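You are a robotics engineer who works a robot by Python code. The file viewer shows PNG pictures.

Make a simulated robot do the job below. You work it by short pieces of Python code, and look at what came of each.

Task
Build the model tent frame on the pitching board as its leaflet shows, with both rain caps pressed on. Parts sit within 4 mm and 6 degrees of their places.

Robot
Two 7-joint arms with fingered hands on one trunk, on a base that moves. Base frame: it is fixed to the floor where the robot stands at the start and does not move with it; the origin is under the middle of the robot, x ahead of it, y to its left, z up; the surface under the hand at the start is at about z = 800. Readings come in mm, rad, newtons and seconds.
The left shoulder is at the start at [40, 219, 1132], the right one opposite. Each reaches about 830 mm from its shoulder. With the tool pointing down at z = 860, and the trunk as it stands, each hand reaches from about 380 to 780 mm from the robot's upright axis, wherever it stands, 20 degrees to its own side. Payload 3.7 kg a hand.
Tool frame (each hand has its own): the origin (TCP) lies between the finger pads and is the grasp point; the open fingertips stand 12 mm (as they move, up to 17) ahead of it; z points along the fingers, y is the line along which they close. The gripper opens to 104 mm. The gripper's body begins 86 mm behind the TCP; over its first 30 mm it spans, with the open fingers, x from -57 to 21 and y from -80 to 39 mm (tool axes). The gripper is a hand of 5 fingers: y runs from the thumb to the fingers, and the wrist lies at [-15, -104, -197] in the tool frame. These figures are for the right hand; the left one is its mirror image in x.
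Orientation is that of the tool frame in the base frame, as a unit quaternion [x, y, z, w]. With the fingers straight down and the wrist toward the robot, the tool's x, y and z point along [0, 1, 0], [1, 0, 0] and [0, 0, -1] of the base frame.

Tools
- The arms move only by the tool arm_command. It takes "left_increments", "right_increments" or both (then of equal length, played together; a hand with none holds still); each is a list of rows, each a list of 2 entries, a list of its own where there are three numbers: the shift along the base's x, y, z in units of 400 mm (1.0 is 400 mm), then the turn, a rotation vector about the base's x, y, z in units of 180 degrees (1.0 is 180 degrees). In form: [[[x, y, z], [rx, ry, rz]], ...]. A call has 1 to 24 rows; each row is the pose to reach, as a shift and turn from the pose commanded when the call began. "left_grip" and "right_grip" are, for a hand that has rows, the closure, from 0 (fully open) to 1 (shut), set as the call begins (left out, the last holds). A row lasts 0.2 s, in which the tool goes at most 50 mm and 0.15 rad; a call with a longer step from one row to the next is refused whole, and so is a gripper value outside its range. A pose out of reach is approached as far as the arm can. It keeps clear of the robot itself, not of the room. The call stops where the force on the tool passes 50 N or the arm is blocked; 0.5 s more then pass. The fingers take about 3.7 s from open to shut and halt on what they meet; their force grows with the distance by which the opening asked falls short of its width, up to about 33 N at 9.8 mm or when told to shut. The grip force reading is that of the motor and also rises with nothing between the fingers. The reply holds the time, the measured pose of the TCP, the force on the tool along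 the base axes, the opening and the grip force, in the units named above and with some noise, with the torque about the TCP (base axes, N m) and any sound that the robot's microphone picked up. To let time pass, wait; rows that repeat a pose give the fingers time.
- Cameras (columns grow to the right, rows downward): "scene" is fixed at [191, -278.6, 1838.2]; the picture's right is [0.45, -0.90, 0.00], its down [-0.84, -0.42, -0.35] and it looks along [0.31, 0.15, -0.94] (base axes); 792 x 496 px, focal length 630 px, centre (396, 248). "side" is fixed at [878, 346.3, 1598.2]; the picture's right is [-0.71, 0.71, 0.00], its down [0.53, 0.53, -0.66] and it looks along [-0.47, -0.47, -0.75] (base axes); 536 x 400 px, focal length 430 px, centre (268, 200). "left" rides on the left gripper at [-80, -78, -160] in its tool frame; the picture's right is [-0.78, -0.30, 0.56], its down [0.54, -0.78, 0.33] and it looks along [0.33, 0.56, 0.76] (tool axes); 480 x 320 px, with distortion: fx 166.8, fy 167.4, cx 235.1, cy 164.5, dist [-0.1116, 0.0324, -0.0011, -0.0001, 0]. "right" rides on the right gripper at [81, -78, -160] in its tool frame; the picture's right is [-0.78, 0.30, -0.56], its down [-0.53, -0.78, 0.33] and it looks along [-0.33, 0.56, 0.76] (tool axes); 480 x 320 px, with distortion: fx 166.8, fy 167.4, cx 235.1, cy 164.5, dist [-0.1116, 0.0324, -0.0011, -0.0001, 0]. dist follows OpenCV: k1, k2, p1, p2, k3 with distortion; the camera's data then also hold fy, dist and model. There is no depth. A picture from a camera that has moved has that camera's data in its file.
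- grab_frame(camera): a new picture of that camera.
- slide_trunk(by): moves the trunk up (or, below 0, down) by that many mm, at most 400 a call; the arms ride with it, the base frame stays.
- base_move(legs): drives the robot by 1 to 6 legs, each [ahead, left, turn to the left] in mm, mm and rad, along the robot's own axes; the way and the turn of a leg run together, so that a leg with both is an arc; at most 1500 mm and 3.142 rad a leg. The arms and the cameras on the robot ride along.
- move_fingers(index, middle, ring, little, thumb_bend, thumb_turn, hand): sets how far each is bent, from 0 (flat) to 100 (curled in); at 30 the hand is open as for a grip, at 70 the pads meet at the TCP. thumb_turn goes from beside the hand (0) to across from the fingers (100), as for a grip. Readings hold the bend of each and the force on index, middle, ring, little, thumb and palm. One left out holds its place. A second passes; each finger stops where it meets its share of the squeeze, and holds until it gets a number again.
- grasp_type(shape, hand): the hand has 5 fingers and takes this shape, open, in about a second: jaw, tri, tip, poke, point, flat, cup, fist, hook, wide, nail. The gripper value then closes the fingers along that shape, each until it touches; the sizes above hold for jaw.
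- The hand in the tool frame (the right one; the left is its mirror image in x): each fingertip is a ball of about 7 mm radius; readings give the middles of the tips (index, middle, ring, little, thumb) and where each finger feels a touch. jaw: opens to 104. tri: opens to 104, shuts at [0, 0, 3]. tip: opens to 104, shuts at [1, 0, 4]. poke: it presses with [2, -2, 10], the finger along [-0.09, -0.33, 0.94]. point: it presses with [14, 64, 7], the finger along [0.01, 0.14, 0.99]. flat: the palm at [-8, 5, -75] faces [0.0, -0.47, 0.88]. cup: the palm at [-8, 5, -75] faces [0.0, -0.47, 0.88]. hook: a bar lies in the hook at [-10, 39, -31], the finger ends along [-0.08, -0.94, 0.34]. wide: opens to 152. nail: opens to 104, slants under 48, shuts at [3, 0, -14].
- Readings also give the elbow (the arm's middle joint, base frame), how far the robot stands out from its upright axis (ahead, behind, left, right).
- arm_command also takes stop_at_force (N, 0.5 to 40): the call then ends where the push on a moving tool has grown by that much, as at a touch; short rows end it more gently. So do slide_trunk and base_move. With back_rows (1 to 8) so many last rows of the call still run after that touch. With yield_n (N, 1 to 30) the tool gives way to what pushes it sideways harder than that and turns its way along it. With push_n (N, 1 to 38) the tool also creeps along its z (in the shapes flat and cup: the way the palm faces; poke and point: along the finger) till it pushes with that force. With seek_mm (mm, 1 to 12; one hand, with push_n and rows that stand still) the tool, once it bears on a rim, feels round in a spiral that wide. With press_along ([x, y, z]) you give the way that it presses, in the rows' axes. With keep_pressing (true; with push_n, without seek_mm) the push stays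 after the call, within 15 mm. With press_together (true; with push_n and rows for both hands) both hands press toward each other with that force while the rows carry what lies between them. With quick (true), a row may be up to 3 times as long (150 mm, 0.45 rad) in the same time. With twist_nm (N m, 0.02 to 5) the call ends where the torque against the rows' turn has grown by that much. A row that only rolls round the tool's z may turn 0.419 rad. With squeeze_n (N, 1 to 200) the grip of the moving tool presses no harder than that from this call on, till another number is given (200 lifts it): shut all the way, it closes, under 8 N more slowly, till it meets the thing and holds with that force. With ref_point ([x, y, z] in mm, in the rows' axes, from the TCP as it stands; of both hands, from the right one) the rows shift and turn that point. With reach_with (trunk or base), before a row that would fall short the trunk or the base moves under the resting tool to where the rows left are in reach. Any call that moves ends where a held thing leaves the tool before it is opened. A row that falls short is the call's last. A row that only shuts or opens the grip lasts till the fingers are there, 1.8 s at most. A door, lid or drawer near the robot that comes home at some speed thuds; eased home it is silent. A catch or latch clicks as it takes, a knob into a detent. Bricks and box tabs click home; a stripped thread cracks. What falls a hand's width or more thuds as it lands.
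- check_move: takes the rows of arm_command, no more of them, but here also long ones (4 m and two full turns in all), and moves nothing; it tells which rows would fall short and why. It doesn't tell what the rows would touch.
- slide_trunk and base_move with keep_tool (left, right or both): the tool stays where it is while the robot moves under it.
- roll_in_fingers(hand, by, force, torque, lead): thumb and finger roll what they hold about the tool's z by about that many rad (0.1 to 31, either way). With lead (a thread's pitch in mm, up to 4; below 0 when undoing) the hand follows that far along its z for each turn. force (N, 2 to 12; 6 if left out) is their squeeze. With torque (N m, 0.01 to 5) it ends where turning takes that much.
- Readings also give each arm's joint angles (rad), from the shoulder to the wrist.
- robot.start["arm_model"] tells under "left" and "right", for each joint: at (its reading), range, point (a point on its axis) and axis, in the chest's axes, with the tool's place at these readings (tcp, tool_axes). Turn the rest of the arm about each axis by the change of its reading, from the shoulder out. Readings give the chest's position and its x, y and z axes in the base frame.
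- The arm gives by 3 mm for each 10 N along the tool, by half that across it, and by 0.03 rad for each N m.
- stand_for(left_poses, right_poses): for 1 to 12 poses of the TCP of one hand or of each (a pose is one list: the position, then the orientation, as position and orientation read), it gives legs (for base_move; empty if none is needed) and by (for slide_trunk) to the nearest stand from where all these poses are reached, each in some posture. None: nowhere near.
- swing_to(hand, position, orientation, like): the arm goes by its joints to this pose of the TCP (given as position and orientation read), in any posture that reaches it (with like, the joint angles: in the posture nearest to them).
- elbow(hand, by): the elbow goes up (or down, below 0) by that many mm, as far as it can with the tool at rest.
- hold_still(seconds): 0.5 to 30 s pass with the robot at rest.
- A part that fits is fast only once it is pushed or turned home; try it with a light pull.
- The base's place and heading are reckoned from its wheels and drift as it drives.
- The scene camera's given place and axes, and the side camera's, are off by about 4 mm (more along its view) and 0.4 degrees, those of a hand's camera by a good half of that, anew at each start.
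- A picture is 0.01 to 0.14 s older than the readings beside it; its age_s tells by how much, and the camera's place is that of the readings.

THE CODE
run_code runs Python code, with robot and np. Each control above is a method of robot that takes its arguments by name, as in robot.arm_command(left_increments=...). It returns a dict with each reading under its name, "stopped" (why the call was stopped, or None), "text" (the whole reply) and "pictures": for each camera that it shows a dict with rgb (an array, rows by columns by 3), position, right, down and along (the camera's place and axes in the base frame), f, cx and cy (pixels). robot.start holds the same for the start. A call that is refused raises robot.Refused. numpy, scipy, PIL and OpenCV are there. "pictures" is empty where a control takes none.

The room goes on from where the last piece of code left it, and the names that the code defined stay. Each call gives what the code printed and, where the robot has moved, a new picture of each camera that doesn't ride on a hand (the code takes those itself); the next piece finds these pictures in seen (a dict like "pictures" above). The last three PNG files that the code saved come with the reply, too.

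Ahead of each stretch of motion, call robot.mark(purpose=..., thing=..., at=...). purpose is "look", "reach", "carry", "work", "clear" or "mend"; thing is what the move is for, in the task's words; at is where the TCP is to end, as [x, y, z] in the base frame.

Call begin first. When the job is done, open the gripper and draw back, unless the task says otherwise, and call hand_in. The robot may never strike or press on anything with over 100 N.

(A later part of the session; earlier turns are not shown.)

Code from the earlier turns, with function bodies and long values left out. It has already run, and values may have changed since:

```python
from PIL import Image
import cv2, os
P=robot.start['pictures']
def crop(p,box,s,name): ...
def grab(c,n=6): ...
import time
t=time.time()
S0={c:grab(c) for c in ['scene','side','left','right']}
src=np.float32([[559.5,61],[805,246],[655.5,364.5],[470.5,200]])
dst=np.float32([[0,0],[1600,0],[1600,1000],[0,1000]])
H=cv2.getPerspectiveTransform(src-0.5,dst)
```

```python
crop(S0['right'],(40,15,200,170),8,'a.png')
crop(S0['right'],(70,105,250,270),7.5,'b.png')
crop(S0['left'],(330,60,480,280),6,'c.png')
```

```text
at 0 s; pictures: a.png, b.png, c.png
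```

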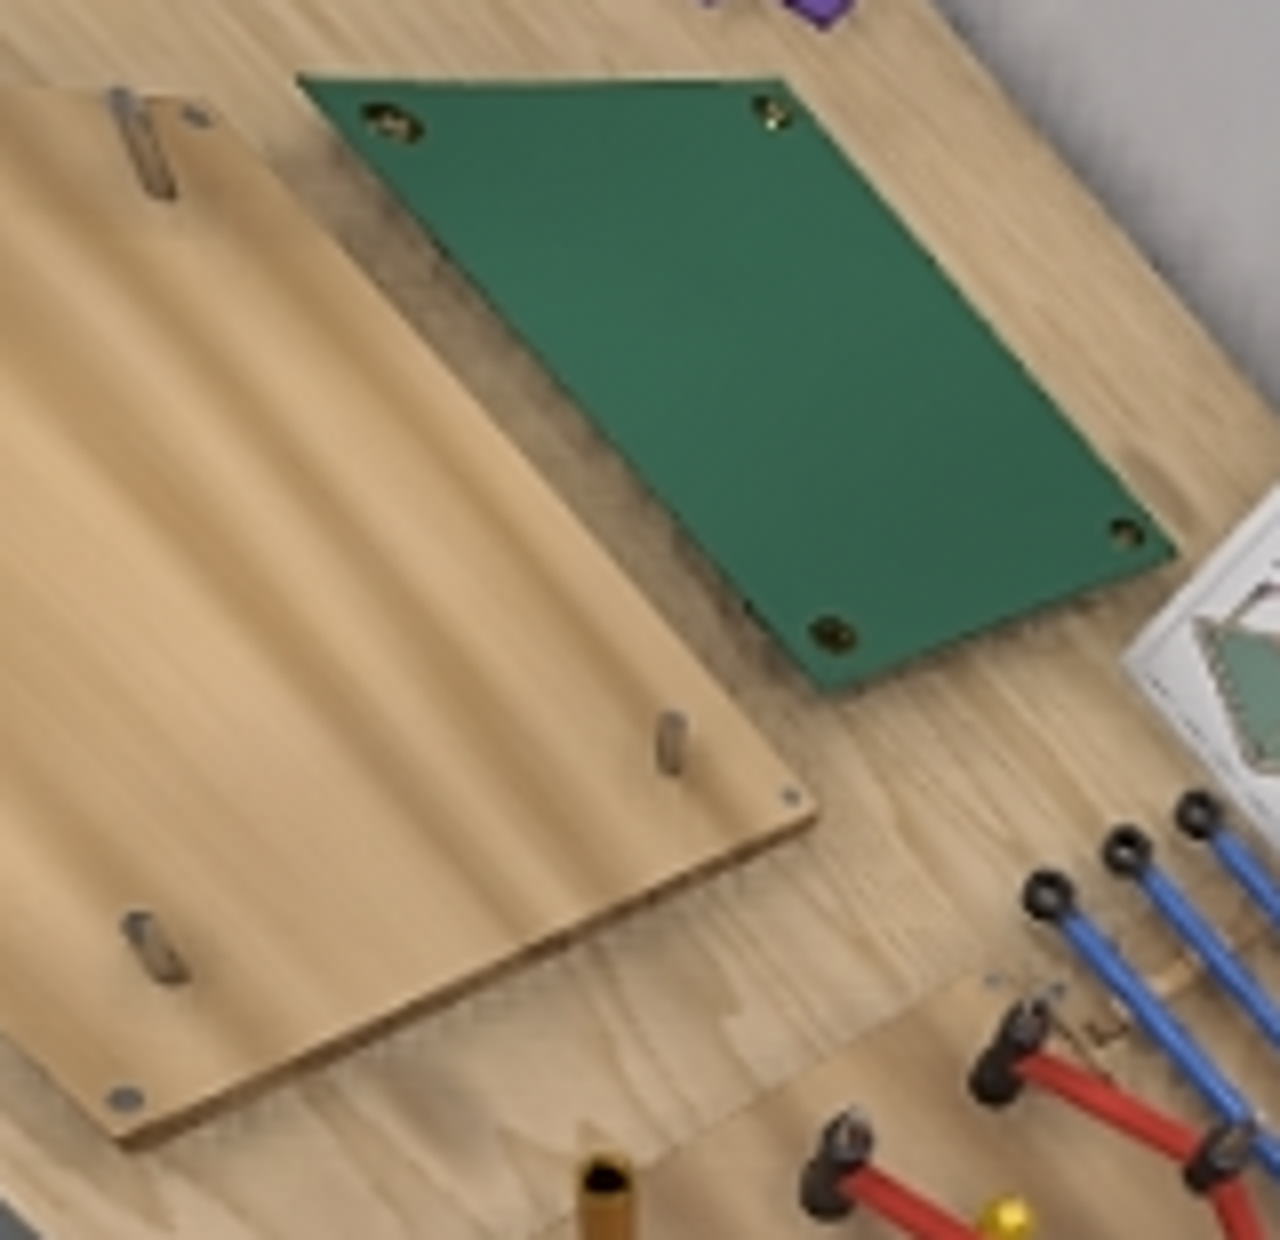

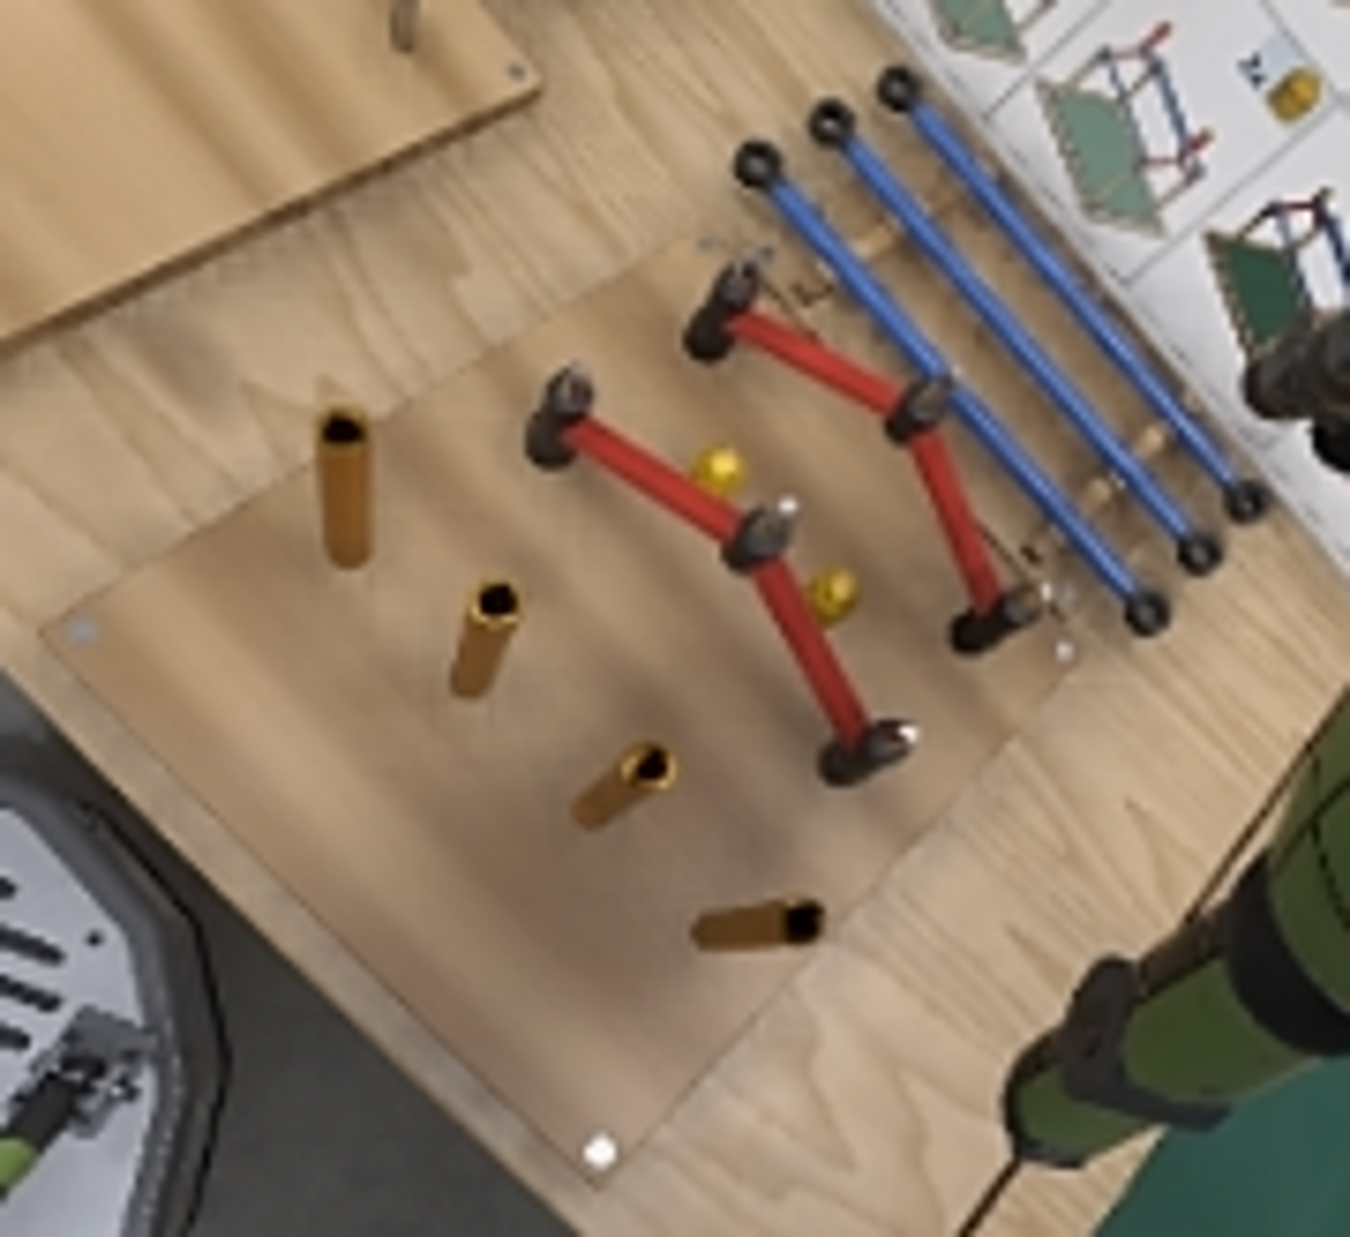

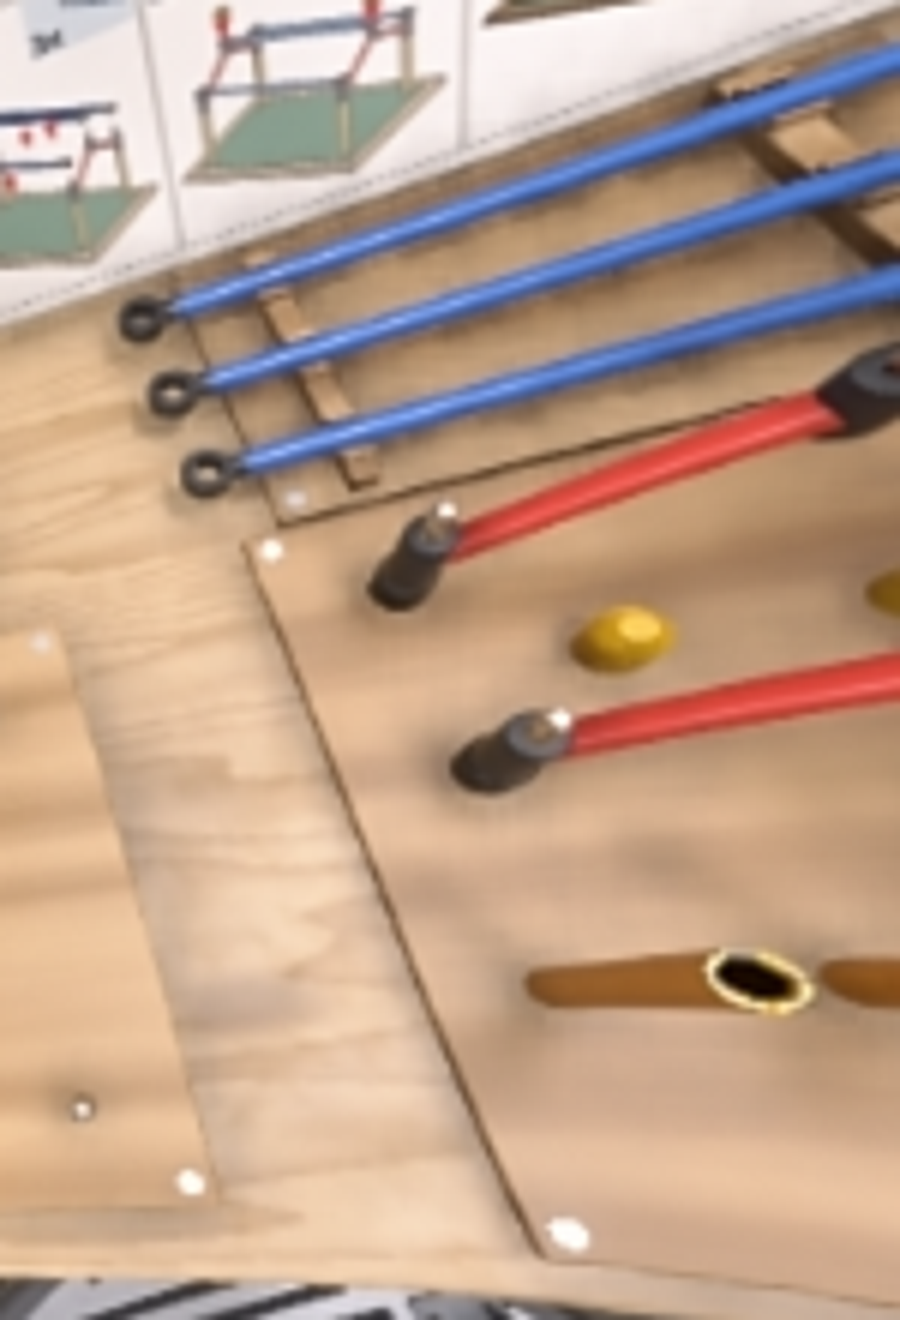

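```python
from scipy.spatial.transform import Rotation as Rot
from scipy.optimize import least_squares
np.set_printoptions(precision=2,suppress=True,linewidth=160)
def cc(x0,y0,s,d): return {k:np.array([x0+u/s,y0+v/s]) for k,(u,v) in d.items()}
O0={}
O0['side']={**cc(125,180,5,dict(Bnr=(913,129),Bfr=(523,281),Bnl=(1279,624),Bfl=(833,845),Pnr=(896,146),Pfr=(600,261),Pnl=(1197,560),Pfl=(865,716),Enr=(453,394),Efr=(114,531),Enl=(697,885),Efl=(308,1077),Cnr=(475,349),Cfr=(62,513),Cnl=(762,908),R1l=(356,191),R2l=(275,221),R3l=(191,252),Tfl=(417,167),Knl=(369,160))),
 **cc(110,90,6,dict(L1=(938,373),L2=(878,291),L3=(820,213),L4=(766,140),G1l=(775,483),G1m=(691,285),G1r=(632,273),G2l=(609,543),G2m=(527,335),G2r=(479,321),R1r=(332,396),R2r=(243,424),R3r=(158,450),Tnr=(887,262),Tfr=(418,412),K1=(663,530),K2=(607,445)))}
O0['scene']={**cc(190,65,4.5,dict(Bnl=(84,722),Bnr=(591,1245),Bfr=(980,873),Pnl=(163,695),Pnr=(587,1124),Pfr=(880,848),Pfl=(455,448),Efl=(833,102),Efr=(1248,457),Enr=(989,699),Cfl=(836,55),Cfr=(1309,458),Cnr=(990,760),Tfl=(1181,1008),Knl=(1243,1001))),
 **cc(340,215,4.5,dict(R1l=(546,239),R2l=(616,169),R3l=(686,101),R1r=(1035,683),R2r=(1104,605),R3r=(1170,534),Tnl=(63,774),Tnr=(496,1221),L1=(238,630),L2=(359,751),L3=(487,877),G1l=(399,528),G1m=(573,654),G2l=(535,392),G2m=(717,504),K1=(543,576),K2=(669,688)))}
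O0['left']={**cc(220,90,7,dict(Efl=(118,323),Efr=(567,143),Enr=(647,440),Enl=(131,584),Cfl=(91,311),Cfr=(599,100),Cnr=(708,469),Cnl=(103,630),Bfl=(129,699),Bfr=(818,540),Bnr=(992,1169),Bnl=(151,1177),Pnr=(866,1084),Pfr=(749,607),Pfl=(149,732),R3l=(936,163),R2l=(972,250),R1l=(1011,343),Tfl=(1086,432),Knl=(1114,373))),
 **cc(330,60,6,dict(Tnl=(568,1233),L1=(759,981),G1l=(560,719),G2l=(446,511),K1=(641,627)))}
O0['right']={**cc(40,15,8,dict(Enl=(392,123),Efl=(772,111),Efr=(1127,533),Enr=(832,634),Cnl=(296,74),Cfl=(783,79),Cfr=(1181,551),Cnr=(826,695),Bfl=(195,116),Bfr=(791,796),Bnr=(125,1099),Pfl=(122,97),Pfr=(673,719),Pnr=(138,921))),
 **cc(70,105,7.5,dict(R1l=(758,164),R2l=(831,122),R3l=(900,88),R1r=(1146,612),R2r=(1199,552),R3r=(1246,500),Tnl=(81,631),Tnr=(599,1152),Tfr=(1065,650),Tfl=(706,244),L1=(342,428),L2=(497,600),L3=(650,765),L4=(802,921),G1m=(788,506),G1r=(908,734),G1l=(575,374),K1=(722,464),K2=(840,588)))}
def camR(p):
    M=np.array([p['right'],p['down'],p['along']]).T
    U,_,Vt=np.linalg.svd(M); return U@Vt
CORR={c:np.zeros(6) for c in ['scene','side','left','right']}
def campose(p,corr):
    R=camR(p); return np.asarray(p['position'])+R@corr[:3], R@Rot.from_rotvec(corr[3:]).as_matrix()
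def proj(p,X,corr=np.zeros(6)):
    t,R=campose(p,corr); Y=(np.atleast_2d(X)-t)@R
    x=Y[:,0]/Y[:,2]; y=Y[:,1]/Y[:,2]
    if 'dist' in p:
        k1,k2,p1,p2,k3=p['dist']; r2=x*x+y*y; g=1+k1*r2+k2*r2*r2+k3*r2**3
        xd=x*g+2*p1*x*y+p2*(r2+2*x*x); yd=y*g+p1*(r2+2*y*y)+2*p2*x*y
        o=np.c_[p['f']*xd+p['cx'],p['fy']*yd+p['cy']]
    else: o=np.c_[p['f']*x+p['cx'],p['f']*y+p['cy']]
    return o if np.ndim(X)>1 else o[0]
def ray(p,uv,corr=np.zeros(6)):
    t,R=campose(p,corr)
    if 'dist' in p:
        K=np.array([[p['f'],0,p['cx']],[0,p['fy'],p['cy']],[0,0,1]])
        xy=cv2.undistortPointsIter(np.array(uv,float).reshape(1,1,2),K,np.array(p['dist']),None,None,(3,100,1e-10)).ravel()
    else: xy=(np.array(uv)-[p['cx'],p['cy']])/p['f']
    d=R@np.r_[xy,1]; return t,d/np.linalg.norm(d)
def tri(rays):
    A=sum(np.eye(3)-np.outer(d,d) for t,d in rays); b=sum((np.eye(3)-np.outer(d,d))@t for t,d in rays)
    return np.linalg.solve(A,b)
VIEWS=[(c,S0[c],O0[c]) for c in O0]
def BA(views,verbose=True,extra=None):
    names=sorted({k for _,_,o in views for k in o if sum(k in oo for _,_,oo in views)>1})
    X0=np.array([tri([ray(p,o[k],CORR[c]) for c,p,o in views if k in o]) for k in names])
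    cams=['scene','side','left','right']; ix={k:i for i,k in enumerate(names)}
    nv=len(views)
    def unpack(v): return {c:v[6*i:6*i+6]*[1,1,1,1e-3,1e-3,1e-3] for i,c in enumerate(cams)}, v[24:24+6*nv].reshape(nv,6)*[1,1,1,1e-3,1e-3,1e-3], v[24+6*nv:].reshape(-1,3)
    def res(v,only=False):
        C,D,X=unpack(v); r=[]
        for j,(c,p,o) in enumerate(views):
            ks=[k for k in o if k in ix]
            e=(proj(p,X[[ix[k] for k in ks]],C[c]+D[j])-np.array([o[k] for k in ks]))
            r.append(dict(zip(ks,e)) if only else e.ravel()/0.2)
        if only: return r
        for c in cams:
            s=np.array([3,3,5,.005,.005,.005]) if c in('scene','side') else np.array([1.7,1.7,2.5,.004,.004,.003])
            r.append(C[c]/s)
        for j,(c,p,o) in enumerate(views):
            r.append(D[j]/(np.array([.01,.01,.01,1e-5,1e-5,1e-5]) if c in('scene','side') else np.array([.3,.3,.3,.001,.001,.001])))
        if extra: r.append(extra(dict(zip(names,X))))
        return np.concatenate(r)
    v0=np.r_[np.concatenate([CORR[c]*[1,1,1,1e3,1e3,1e3] for c in cams]),np.zeros(6*nv),X0.ravel()]
    s=least_squares(res,v0,loss='soft_l1',f_scale=2)
    C,D,X=unpack(s.x)
    if verbose:
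        for c in cams: print(c,C[c][:3],np.degrees(C[c][3:]))
        for (c,_,_),e,d in zip(views,res(s.x,True),D):
            print(c,'rms',round(np.sqrt(np.mean(np.square(list(e.values())))),2),d[:3],d[3:]*1e3,{k:v.round(1).tolist() for k,v in e.items() if np.abs(v).max()>0.6})
    return C,dict(zip(names,X))
CORR,W=BA(VIEWS)
for k,v in W.items(): print(k,v)
dd=lambda a,b: round(float(np.linalg.norm(W[a]-W[b])),1)
print([ (a,b,dd(a,b)) for a,b in [('Pnl','Pnr'),('Pfl','Pfr'),('Pnl','Pfl'),('Pnr','Pfr'),('Enl','Enr'),('Efl','Efr'),('Enl','Efl'),('Enr','Efr'),('Cnl','Cnr'),('Cnr','Cfr'),('G1l','G1r'),('G2l','G2r'),('R1l','R1r'),('R2l','R2r'),('R3l','R3r')]])
```

```text
scene [-2.97 -1.23 -6.46] [ 0.13 -0.03  0.13]
side [-1.05 -0.79 -0.65] [0.11 0.08 0.06]
left [ 1.38  0.61 -2.33] [-0.13  0.    0.07]
right [-0.38 -1.25  3.26] [ 0.18  0.02 -0.1 ]
side rms 0.11 [-0. -0. -0.] [0. 0. 0.] {}
scene rms 0.1 [-0. -0. -0.] [ 0. -0.  0.] {}
left rms 0.15 [ 0.04  0.02 -0.03] [-0.13  0.    0.13] {}
right rms 0.16 [-0.01 -0.04  0.04] [ 0.19  0.02 -0.19] {'G1l': [0.2, -0.6]}
Bfl [616.23 146.1  817.02]
Bfr [ 523.17 -132.4   816.45]
Bnl [423.39 210.63 816.96]
Bnr [329.72 -67.64 816.87]
Cfl [828.4   85.44 822.  ]
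Cfr [ 740.51 -174.33  822.31]
Cnl [653.48 145.02 822.36]
Cnr [ 565.4  -116.39  821.12]
Efl [806.26  75.12 822.71]
Efr [ 730.18 -152.13  822.  ]
Enl [664.31 122.39 822.45]
Enr [ 588.01 -104.39  822.77]
G1l [ 407.65 -223.04  880.3 ]
G1m [ 384.63 -294.16  928.1 ]
G1r [ 360.63 -365.66  878.09]
G2l [ 473.79 -245.36  879.25]
G2m [ 450.57 -316.44  928.37]
K1 [ 425.91 -274.96  832.44]
K2 [ 409.21 -331.7   831.13]
Knl [ 523.61 -243.81  808.37]
L1 [ 344.68 -192.66  920.15]
L2 [ 327.08 -245.38  919.47]
L3 [ 309.28 -298.69  919.32]
L4 [ 291.58 -351.55  919.37]
Pfl [581.58 128.2  846.19]
Pfr [505.58 -98.53 845.69]
Pnl [439.93 176.21 845.33]
Pnr [363.82 -50.93 845.97]
R1l [ 546.6  -222.49  822.92]
R1r [ 470.61 -449.13  823.14]
R2l [ 584.26 -235.    823.14]
R2r [ 508.58 -461.71  822.93]
R3l [ 622.16 -248.28  822.5 ]
R3r [ 544.18 -474.2   822.95]
Tfl [ 510.48 -223.85  809.17]
Tfr [ 442.34 -426.63  810.  ]
Tnl [ 288.78 -149.44  809.68]
Tnr [ 220.77 -351.89  810.68]
Traceback (most recent call last):
  File "code5", line 72, in <module>
    print([ (a,b,dd(a,b)) for a,b in [('Pnl','Pnr'),('Pfl','Pfr'),('Pnl','Pfl'),('Pnr','Pfr'),('Enl','Enr'),('Efl','Efr'),('Enl','Efl'),('Enr','Efr'),('Cnl','Cnr'),('Cnr','Cfr'),('G1l','G1r'),('G2l','G2r'),('R1l','R1r'),('R2l','R2r'),('R3l','R3r')]])
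                 ~~^^^^^
  File "code5", line 71, in <lambda>
    dd=lambda a,b: round(float(np.linalg.norm(W[a]-W[b])),1)
                                                   ~^^^
KeyError: 'G2r'
at 0 s; pictures: none, as the robot has not moved
```

```python
def extra(X):
    n=lambda a,b: np.linalg.norm(X[a]-X[b])
    r=[(n(a,b)-L)/0.3 for a,b,L in [('Pnl','Pnr',240),('Pfl','Pfr',240),('Pnl','Pfl',150),('Pnr','Pfr',150),('Enl','Enr',240),('Efl','Efr',240),('Enl','Efl',150),('Enr','Efr',150),('R1l','R1r',240),('R2l','R2r',240),('R3l','R3r',240)]]
    for g in (['Bnl','Bnr','Bfl','Bfr'],['Pnl','Pnr','Pfl','Pfr'],['Enl','Enr','Efl','Efr'],['Tnl','Tnr','Tfl','Tfr'],['L1','L2','L3','L4'],['R1l','R2l','R3l','R1r','R2r','R3r']):
        z=np.array([X[k][2] for k in g]); r+=list((z-z.mean())/0.15)
    return np.array(r)
CORR,W=BA(VIEWS,extra=extra)
dv=(W['Pnl']-W['Pnr'])+(W['Pfl']-W['Pfr'])+(W['Bnl']-W['Bnr'])+(W['Bfl']-W['Bfr']); du=(W['Pfl']-W['Pnl'])+(W['Pfr']-W['Pnr'])
print(np.degrees(np.arctan2(-dv[0],dv[1])),np.degrees(np.arctan2(du[1],du[0])))
YAW=np.arctan2(-dv[0],dv[1]); RW=Rot.from_euler('z',YAW).as_matrix()
OW=np.mean([W[k] for k in ['Pnl','Pnr','Pfl','Pfr']],0); OW[2]=0
toW=lambda X:(np.asarray(X,float)-OW)@RW
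toB=lambda U:np.asarray(U,float)@RW.T+OW
print(OW)
for k,v in W.items(): print(k,toW(v))
def ortho(p,c,z,ub,vb,s,corr=None):
    us=np.arange(ub[1],ub[0],-1/s); vs=np.arange(vb[1],vb[0],-1/s)
    V,U=np.meshgrid(vs,us); X=toB(np.c_[U.ravel(),V.ravel(),np.full(U.size,z)])
    uv=(proj(p,X,CORR[c] if corr is None else corr)-0.5).astype(np.float32).reshape(*U.shape,2)
    return cv2.remap(p['rgb'].astype(np.float32),uv[...,0],uv[...,1],cv2.INTER_CUBIC)
from scipy.ndimage import gaussian_filter as gf
def hp(a): g=a.mean(2); return gf(g,1)-gf(g,5)
for ub,vb in [((-100,110),(-205,-170)),((150,330),(190,230)),((-100,120),(-490,-445)),((345,400),(-90,100))]:
    zs=np.arange(794,812,0.5); sc=[]
    for z in zs:
        a=hp(ortho(S0['scene'],'scene',z,ub,vb,1)); b=hp(ortho(S0['side'],'side',z,ub,vb,1)); sc.append(np.corrcoef(a.ravel(),b.ravel())[0,1])
    print(ub,vb,zs[np.argmax(sc)],max(sc))
def save(a,name): Image.fromarray(np.clip(a,0,255).astype(np.uint8)).save(name)
def grid(a,ub,vb,s,step=50):
    a=np.ascontiguousarray(np.clip(a,0,255).astype(np.uint8))
    for u in range(int(np.ceil(ub[0]/step))*step,int(ub[1]),step):
        y=int(round((ub[1]-u)*s)); a[y,::3]=(255,0,255); cv2.putText(a,str(u),(0,y),0,0.45,(255,255,0),1)
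    for v in range(int(np.ceil(vb[0]/step))*step,int(vb[1]),step):
        x=int(round((vb[1]-v)*s)); a[::3,x]=(255,0,255); cv2.putText(a,str(v),(x,12),0,0.45,(255,255,0),1)
    return a
ub=(-160,470);vb=(-560,360)
save(grid(ortho(S0['scene'],'scene',803,ub,vb,1.6),ub,vb,1.6),'a.png')
save(grid(ortho(S0['side'],'side',803,ub,vb,1.6),ub,vb,1.6),'b.png')
def T2(a,b): return toW(tri([ray(S0['scene'],a,CORR['scene']),ray(S0['side'],b,CORR['side'])]))
print('leaflet',T2((470.5,200),(160,266)),T2((559.5,61),(39,215)),T2((655.5,364.5),(119,150)))
print('robot',toW([0,0,0]))
```

```text
scene [-3.19 -1.76 -8.27] [0.09 0.02 0.12]
side [-0.92 -0.48 -2.33] [0.07 0.04 0.09]
left [ 1.3   0.68 -1.78] [-0.1   0.06  0.04]
right [-0.19 -0.74  3.47] [ 0.17  0.06 -0.12]
side rms 0.12 [-0. -0. -0.] [0. 0. 0.] {}
scene rms 0.1 [-0. -0. -0.] [0. 0. 0.] {}
left rms 0.15 [ 0.04  0.02 -0.02] [-0.1   0.07  0.08] {}
right rms 0.16 [-0.01 -0.02  0.04] [ 0.17  0.06 -0.21] {'G1l': [0.2, -0.6]}
-18.540223058743248 -18.635173240279883
[473.26  38.73   0.  ]
Bfl [102.19 147.76 815.08]
Bfr [ 102.5  -146.7   815.04]
Bnl [-101.72  147.71  815.07]
Bnr [-102.07 -146.72  815.06]
Cfl [323.4  157.78 820.16]
Cfr [ 322.6  -117.31  820.79]
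Cnl [137.97 158.58 820.56]
Cnr [ 137.6  -118.    819.51]
Efl [305.56 140.75 820.87]
Efr [305.51 -99.4  820.83]
Enl [155.53 140.56 820.84]
Enr [155.39 -99.4  820.87]
G1l [  21.58 -269.64  878.8 ]
G1m [  22.35 -344.59  926.8 ]
G1r [  22.35 -420.3   876.57]
G2l [  91.59 -269.79  877.83]
G2m [  92.16 -344.76  927.15]
K1 [  55.51 -313.26  830.83]
K2 [  57.75 -372.56  829.45]
Knl [ 138.51 -252.51  806.71]
L1 [ -48.04 -260.86  918.33]
L2 [ -47.97 -316.54  918.27]
L3 [ -47.91 -372.9   918.26]
L4 [ -47.86 -428.75  918.26]
Pfl [ 74.99 119.84 844.24]
Pfr [  75.   -120.09  844.2 ]
Pnl [-75.   120.15 844.17]
Pnr [ -74.98 -119.9   844.21]
R1l [ 153.57 -224.86  821.32]
R1r [ 153.67 -464.81  821.32]
R2l [ 193.43 -224.74  821.34]
R2r [ 193.75 -464.66  821.31]
R3l [ 233.55 -225.26  821.29]
R3r [ 231.61 -465.19  821.32]
Tfl [ 119.56 -237.67  807.93]
Tfr [ 119.6  -452.46  807.97]
Tnl [-114.94 -237.58  807.95]
Tnr [-115.09 -452.02  807.98]
(-100, 110) (-205, -170) 799.5 0.9386389369465922
(150, 330) (190, 230) 808.0 0.05975252007858047
(-100, 120) (-490, -445) 799.5 0.0008007303097251876
(345, 400) (-90, 100) 800.0 0.6262061767669392
leaflet [ 267.31 -145.84  805.48] [ 421.38 -145.67 1062.25] [ 259.07 -562.65  807.52]
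robot [-436.38 -187.2     0.  ]
at 0 s; pictures: a.png, b.png
```

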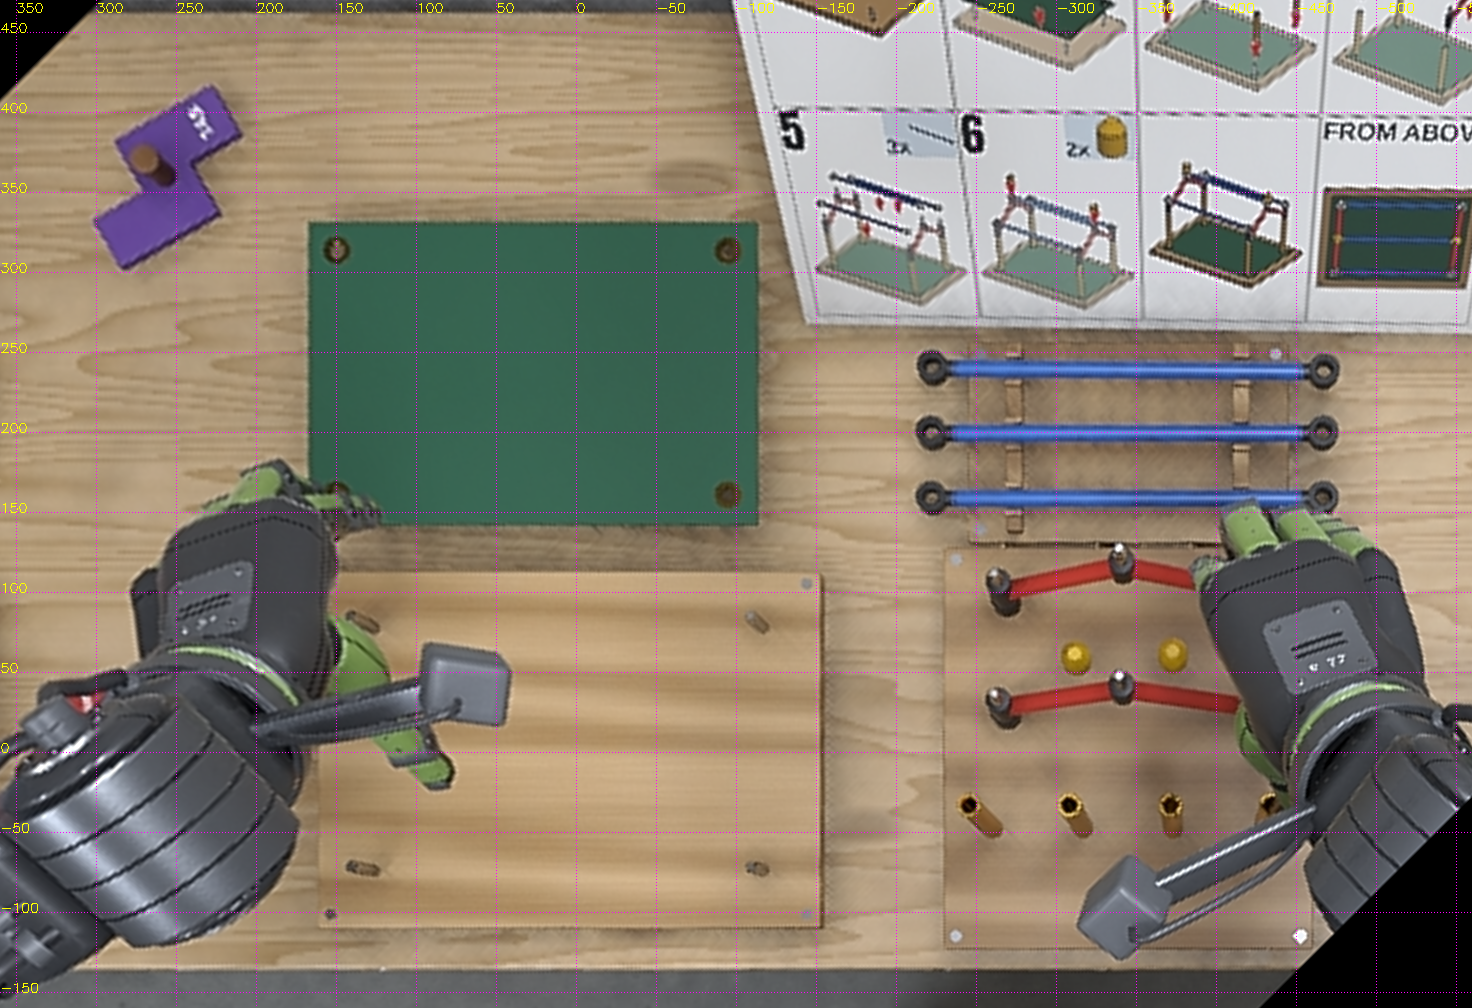

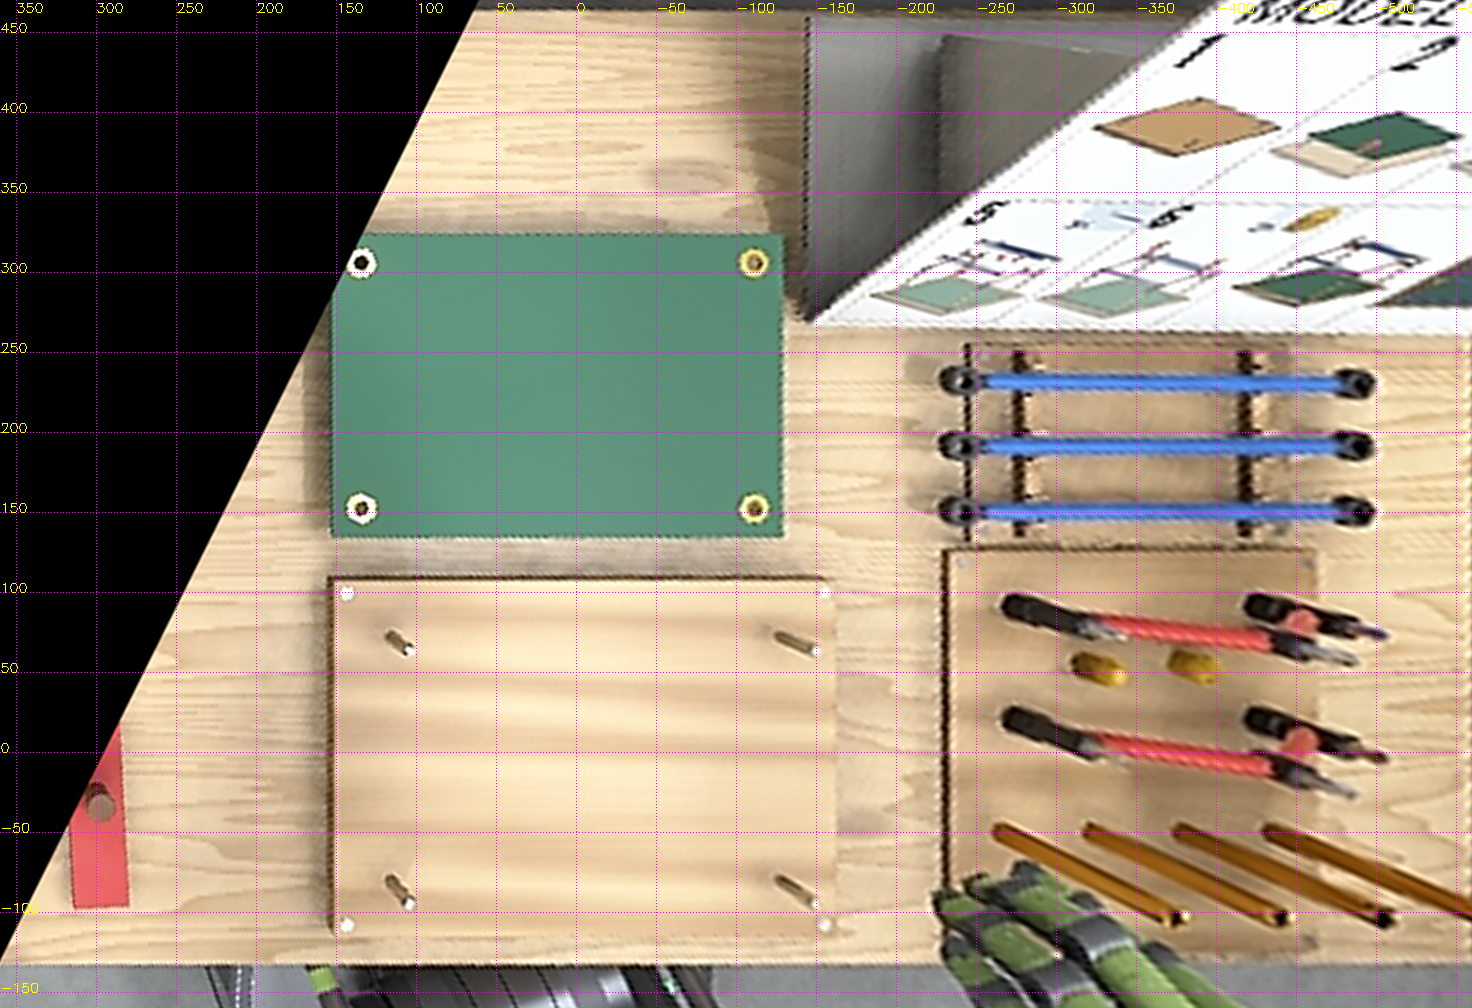

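```python
robot.mark(purpose='reach',thing='groundsheet',at=toB([250,175,805]).tolist())
r=robot.grasp_type(shape='hook',hand='left')
r=robot.grasp_type(shape='hook',hand='right')
print(r['text'])
LAST=r
S1={c:grab(c,2) for c in ['side','left','right']}
crop(S1['side'],(170,0,380,210),6,'a.png')
crop(S1['left'],(0,60,320,320),4,'b.png')
crop(S1['right'],(160,60,480,320),4,'c.png')
for uv in [(280,395),(320,406),(350,440),(366,478),(230,400),(190,425)]:
    for z in (150,250):
        t,d=ray(S0['scene'],uv,CORR['scene']); X=t+d*(z-t[2])/d[2]; print(uv,X,np.hypot(*X[:2]).round(),toW(X))
```

```text
time_s: 3.2
left_position: [462.7, 7.7, 1107.2]
left_orientation: [0.707, 0.708, 0.0, -0.001]
left_force: [0.2, 0.0, -0.1]
left_ft_torque: [-0.01, 0.03, -0.02]
left_opening: 40.2
left_finger_force: 0.0
left_shape: hook
left_bend: [59.0, 52.0, 58.0, 68.0, 73.0, 14.0]
left_finger forces: [0.1, 0.0, 0.0, 0.1, 0.0, 0.0]
left_fingertips: [[-8.5, 33.2, -15.7], [11.3, 36.7, -10.1], [28.6, 30.6, -16.8], [45.8, 20.8, -29.7], [-50.4, 48.3, -40.9]]
left_joint angles: [1.857, 0.337, -1.319, 1.805, 1.267, -1.766, 1.396]
left_elbow: [331.3, 305.7, 1224.3]
right_position: [318.7, -350.6, 1105.4]
right_orientation: [0.707, 0.707, 0.0, -0.001]
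right_force: [-0.1, -0.6, 0.7]
right_ft_torque: [0.0, -0.03, -0.02]
right_opening: 40.1
right_finger_force: 0.0
right_shape: hook
right_bend: [58.0, 51.0, 53.0, 63.0, 33.0, 15.0]
right_finger forces: [0.1, 0.0, 0.0, 0.0, 0.1, 0.1]
right_fingertips: [[7.7, 33.8, -15.9], [-10.2, 38.6, -9.1], [-28.3, 35.2, -12.9], [-46.9, 24.3, -28.1], [48.1, 51.0, -42.9]]
right_joint angles: [0.567, 1.412, 0.297, 2.313, 1.6, -1.838, 0.717]
right_elbow: [82.1, -533.7, 1104.7]
trunk travel left (down, up): [-369.0, 102.0]
robot x, y, heading: [-0.3, 2.0, -0.002]
stands out: [540.0, 363.0, 366.0, 607.0]
chest position: [0.9, -2.0, 1131.6]
chest axes: [[1.0, 0.0, -0.0012], [0.0, 1.0, 0.0017], [0.0012, -0.0017, 1.0]]
(280, 395) [246.82  95.89 150.  ] 265.0 [-232.86  -17.8   150.  ]
(280, 395) [243.39  73.95 250.  ] 254.0 [-229.15  -39.7   250.  ]
(320, 406) [268.81 -12.66 150.  ] 269.0 [-177.5  -113.73  150.  ]
(320, 406) [264.08 -28.2  250.  ] 266.0 [-177.04 -129.97  250.  ]
(350, 440) [ 227.95 -123.35  150.  ] 259.0 [-181.05 -231.67  150.  ]
(350, 440) [ 225.62 -132.36  250.  ] 262.0 [-180.38 -240.95  250.  ]
(366, 478) [ 164.32 -202.63  150.  ] 261.0 [-216.16 -327.07  150.  ]
(366, 478) [ 165.74 -206.97  250.  ] 265.0 [-213.43 -330.73  250.  ]
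(230, 400) [177.09 207.69 150.  ] 273.0 [-334.53   66.02  150.  ]
(230, 400) [177.76 179.16 250.  ] 252.0 [-324.82   39.19  250.  ]
(190, 425) [ 76.39 267.55 150.  ] 278.0 [-449.03   90.75  150.  ]
(190, 425) [ 83.   235.49 250.  ] 250.0 [-432.58   62.46  250.  ]
at 3 s; pictures: scene, side, a.png, b.png, c.png
```

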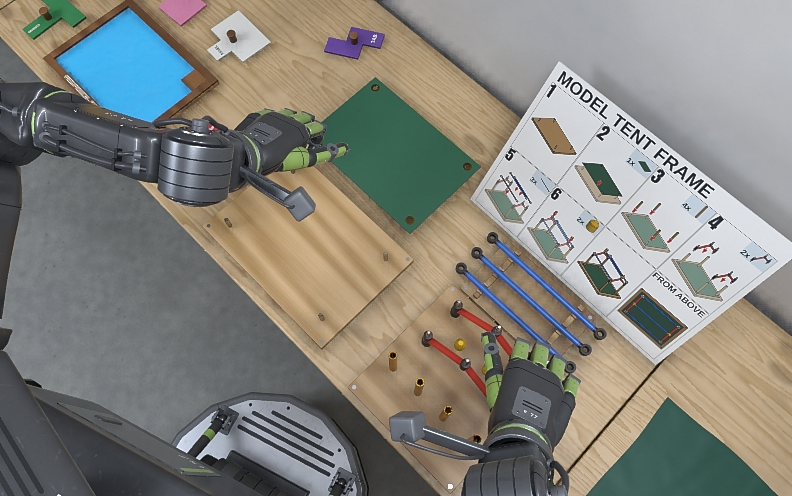

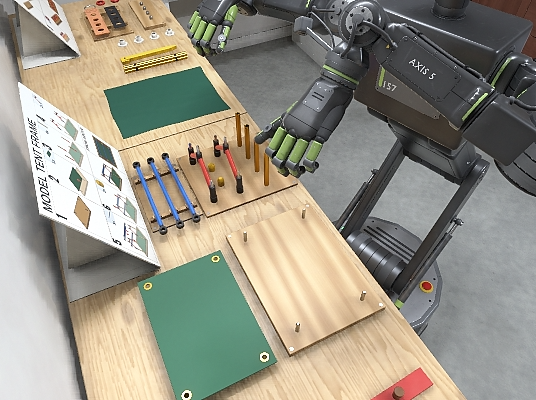

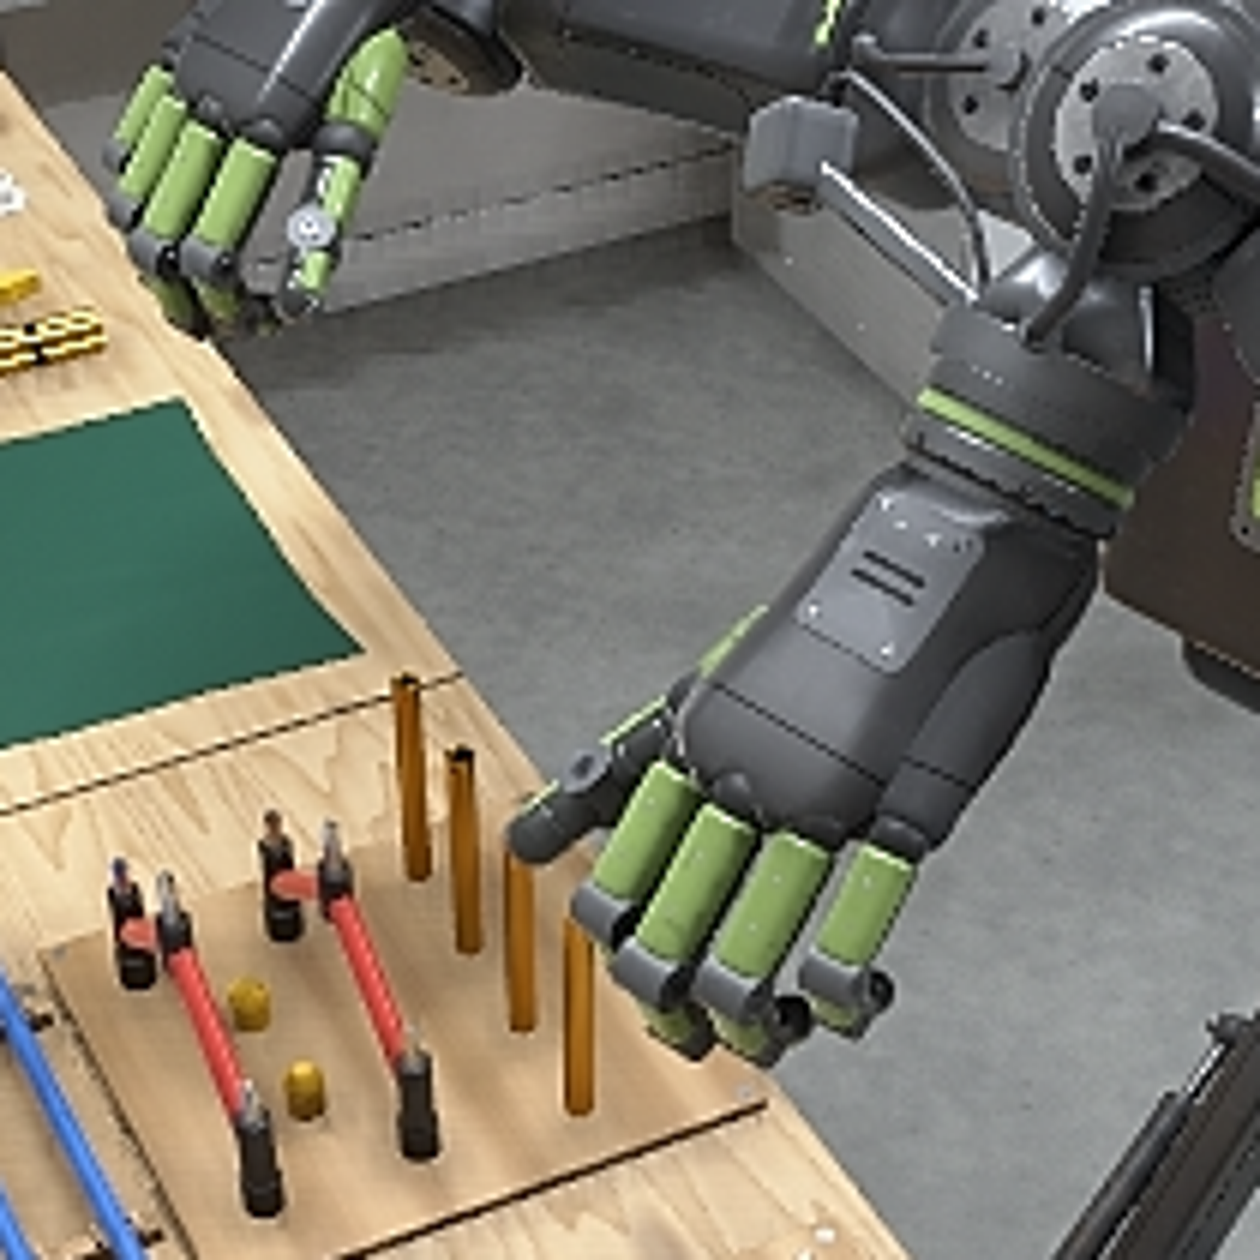

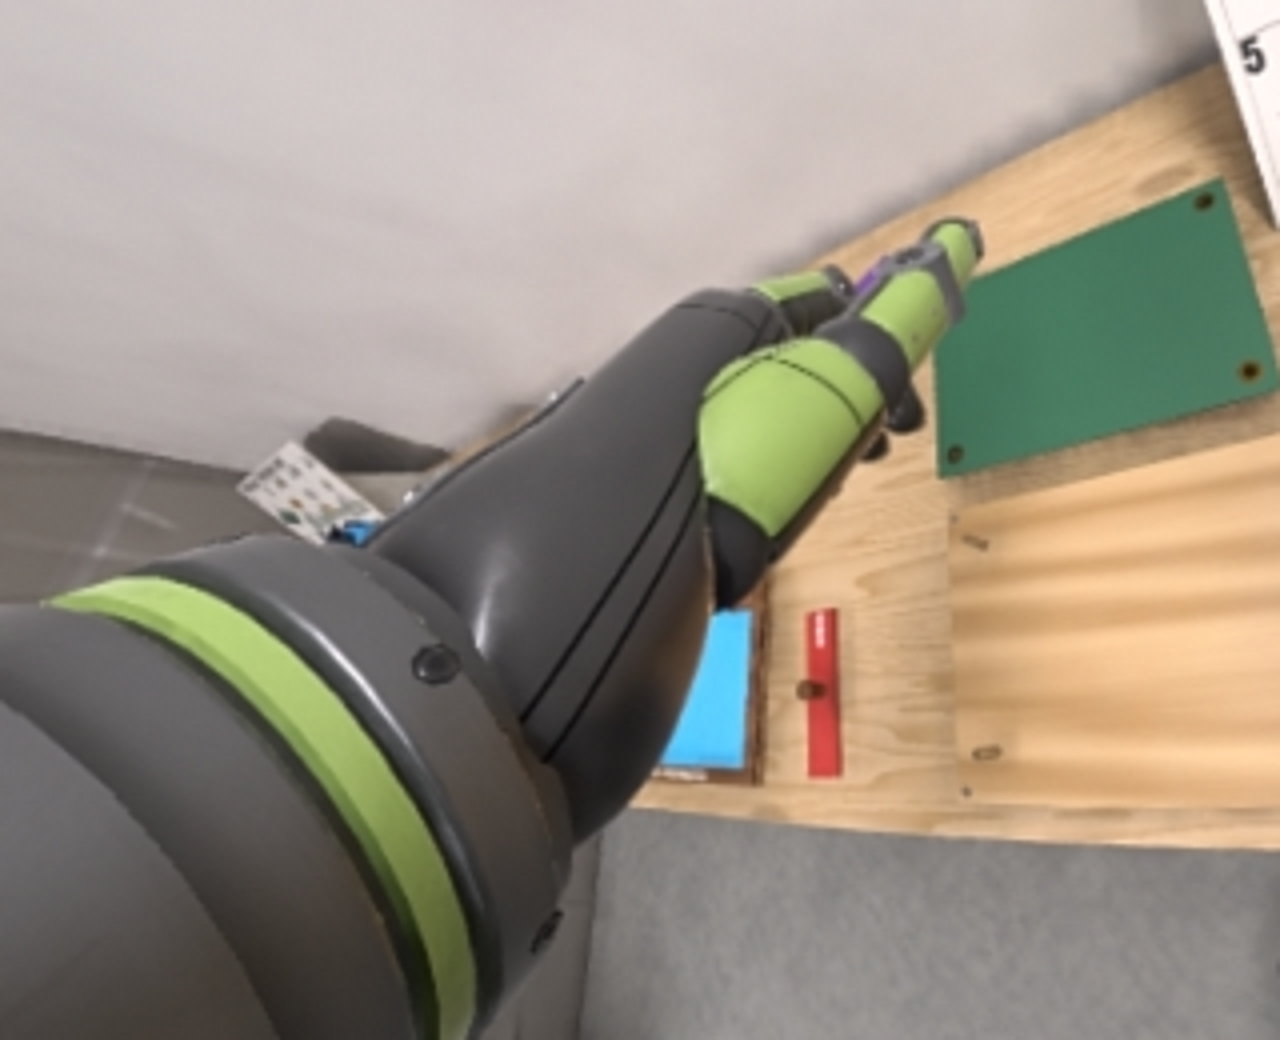

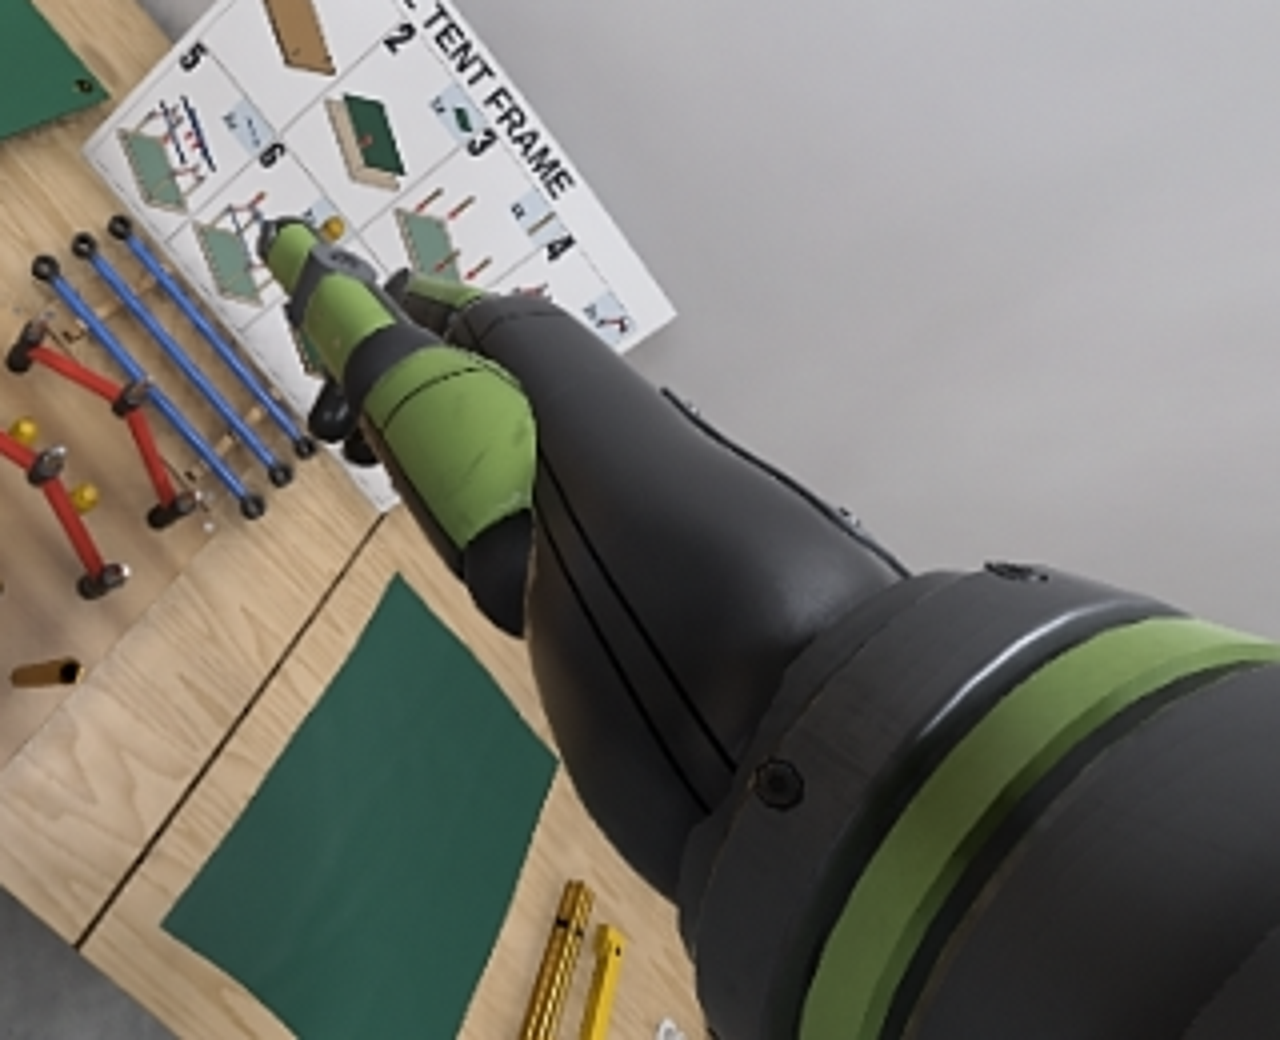

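```python
def tool(r,h): return np.array(r[h+'_position'],float),Rot.from_quat(r[h+'_orientation']).as_matrix()
def toolplane(p,c,r,h,x,yb=(-80,110),zb=(-120,30),s=3.5):
    t,R=tool(r,h)
    Y,Z=np.meshgrid(np.arange(*yb,1/s),np.arange(*zb,1/s))
    X=np.c_[np.full(Y.size,x),Y.ravel(),Z.ravel()]@R.T+t
    uv=(proj(p,X,CORR[c])-0.5).astype(np.float32).reshape(*Y.shape,2)
    a=cv2.remap(p['rgb'].astype(np.float32),uv[...,0],uv[...,1],cv2.INTER_CUBIC)
    a=np.ascontiguousarray((255*(np.clip(a,0,255)/255)**0.65).astype(np.uint8))
    for f in r[h+'_fingertips']:
        if abs(f[0]-x)<5: cv2.circle(a,(int((f[1]-yb[0])*s),int((f[2]-zb[0])*s)),int(7*s),(255,0,0),1)
    return a
st=robot.start
rows=[np.hstack([toolplane(S0['side'],'side',st,'right',8),toolplane(S1['side'],'side',r,'right',8)]),
np.hstack([toolplane(S0['side'],'side',st,'left',44),toolplane(S1['side'],'side',r,'left',44)]),
np.hstack([toolplane(S0['right'],'right',st,'right',8),toolplane(S1['right'],'right',r,'right',8)])]
save(np.vstack(rows),'a.png')
crop(S0['scene'],(310,140,420,240),12,'b.png')
```

```text
at 3 s; pictures: a.png, b.png
```

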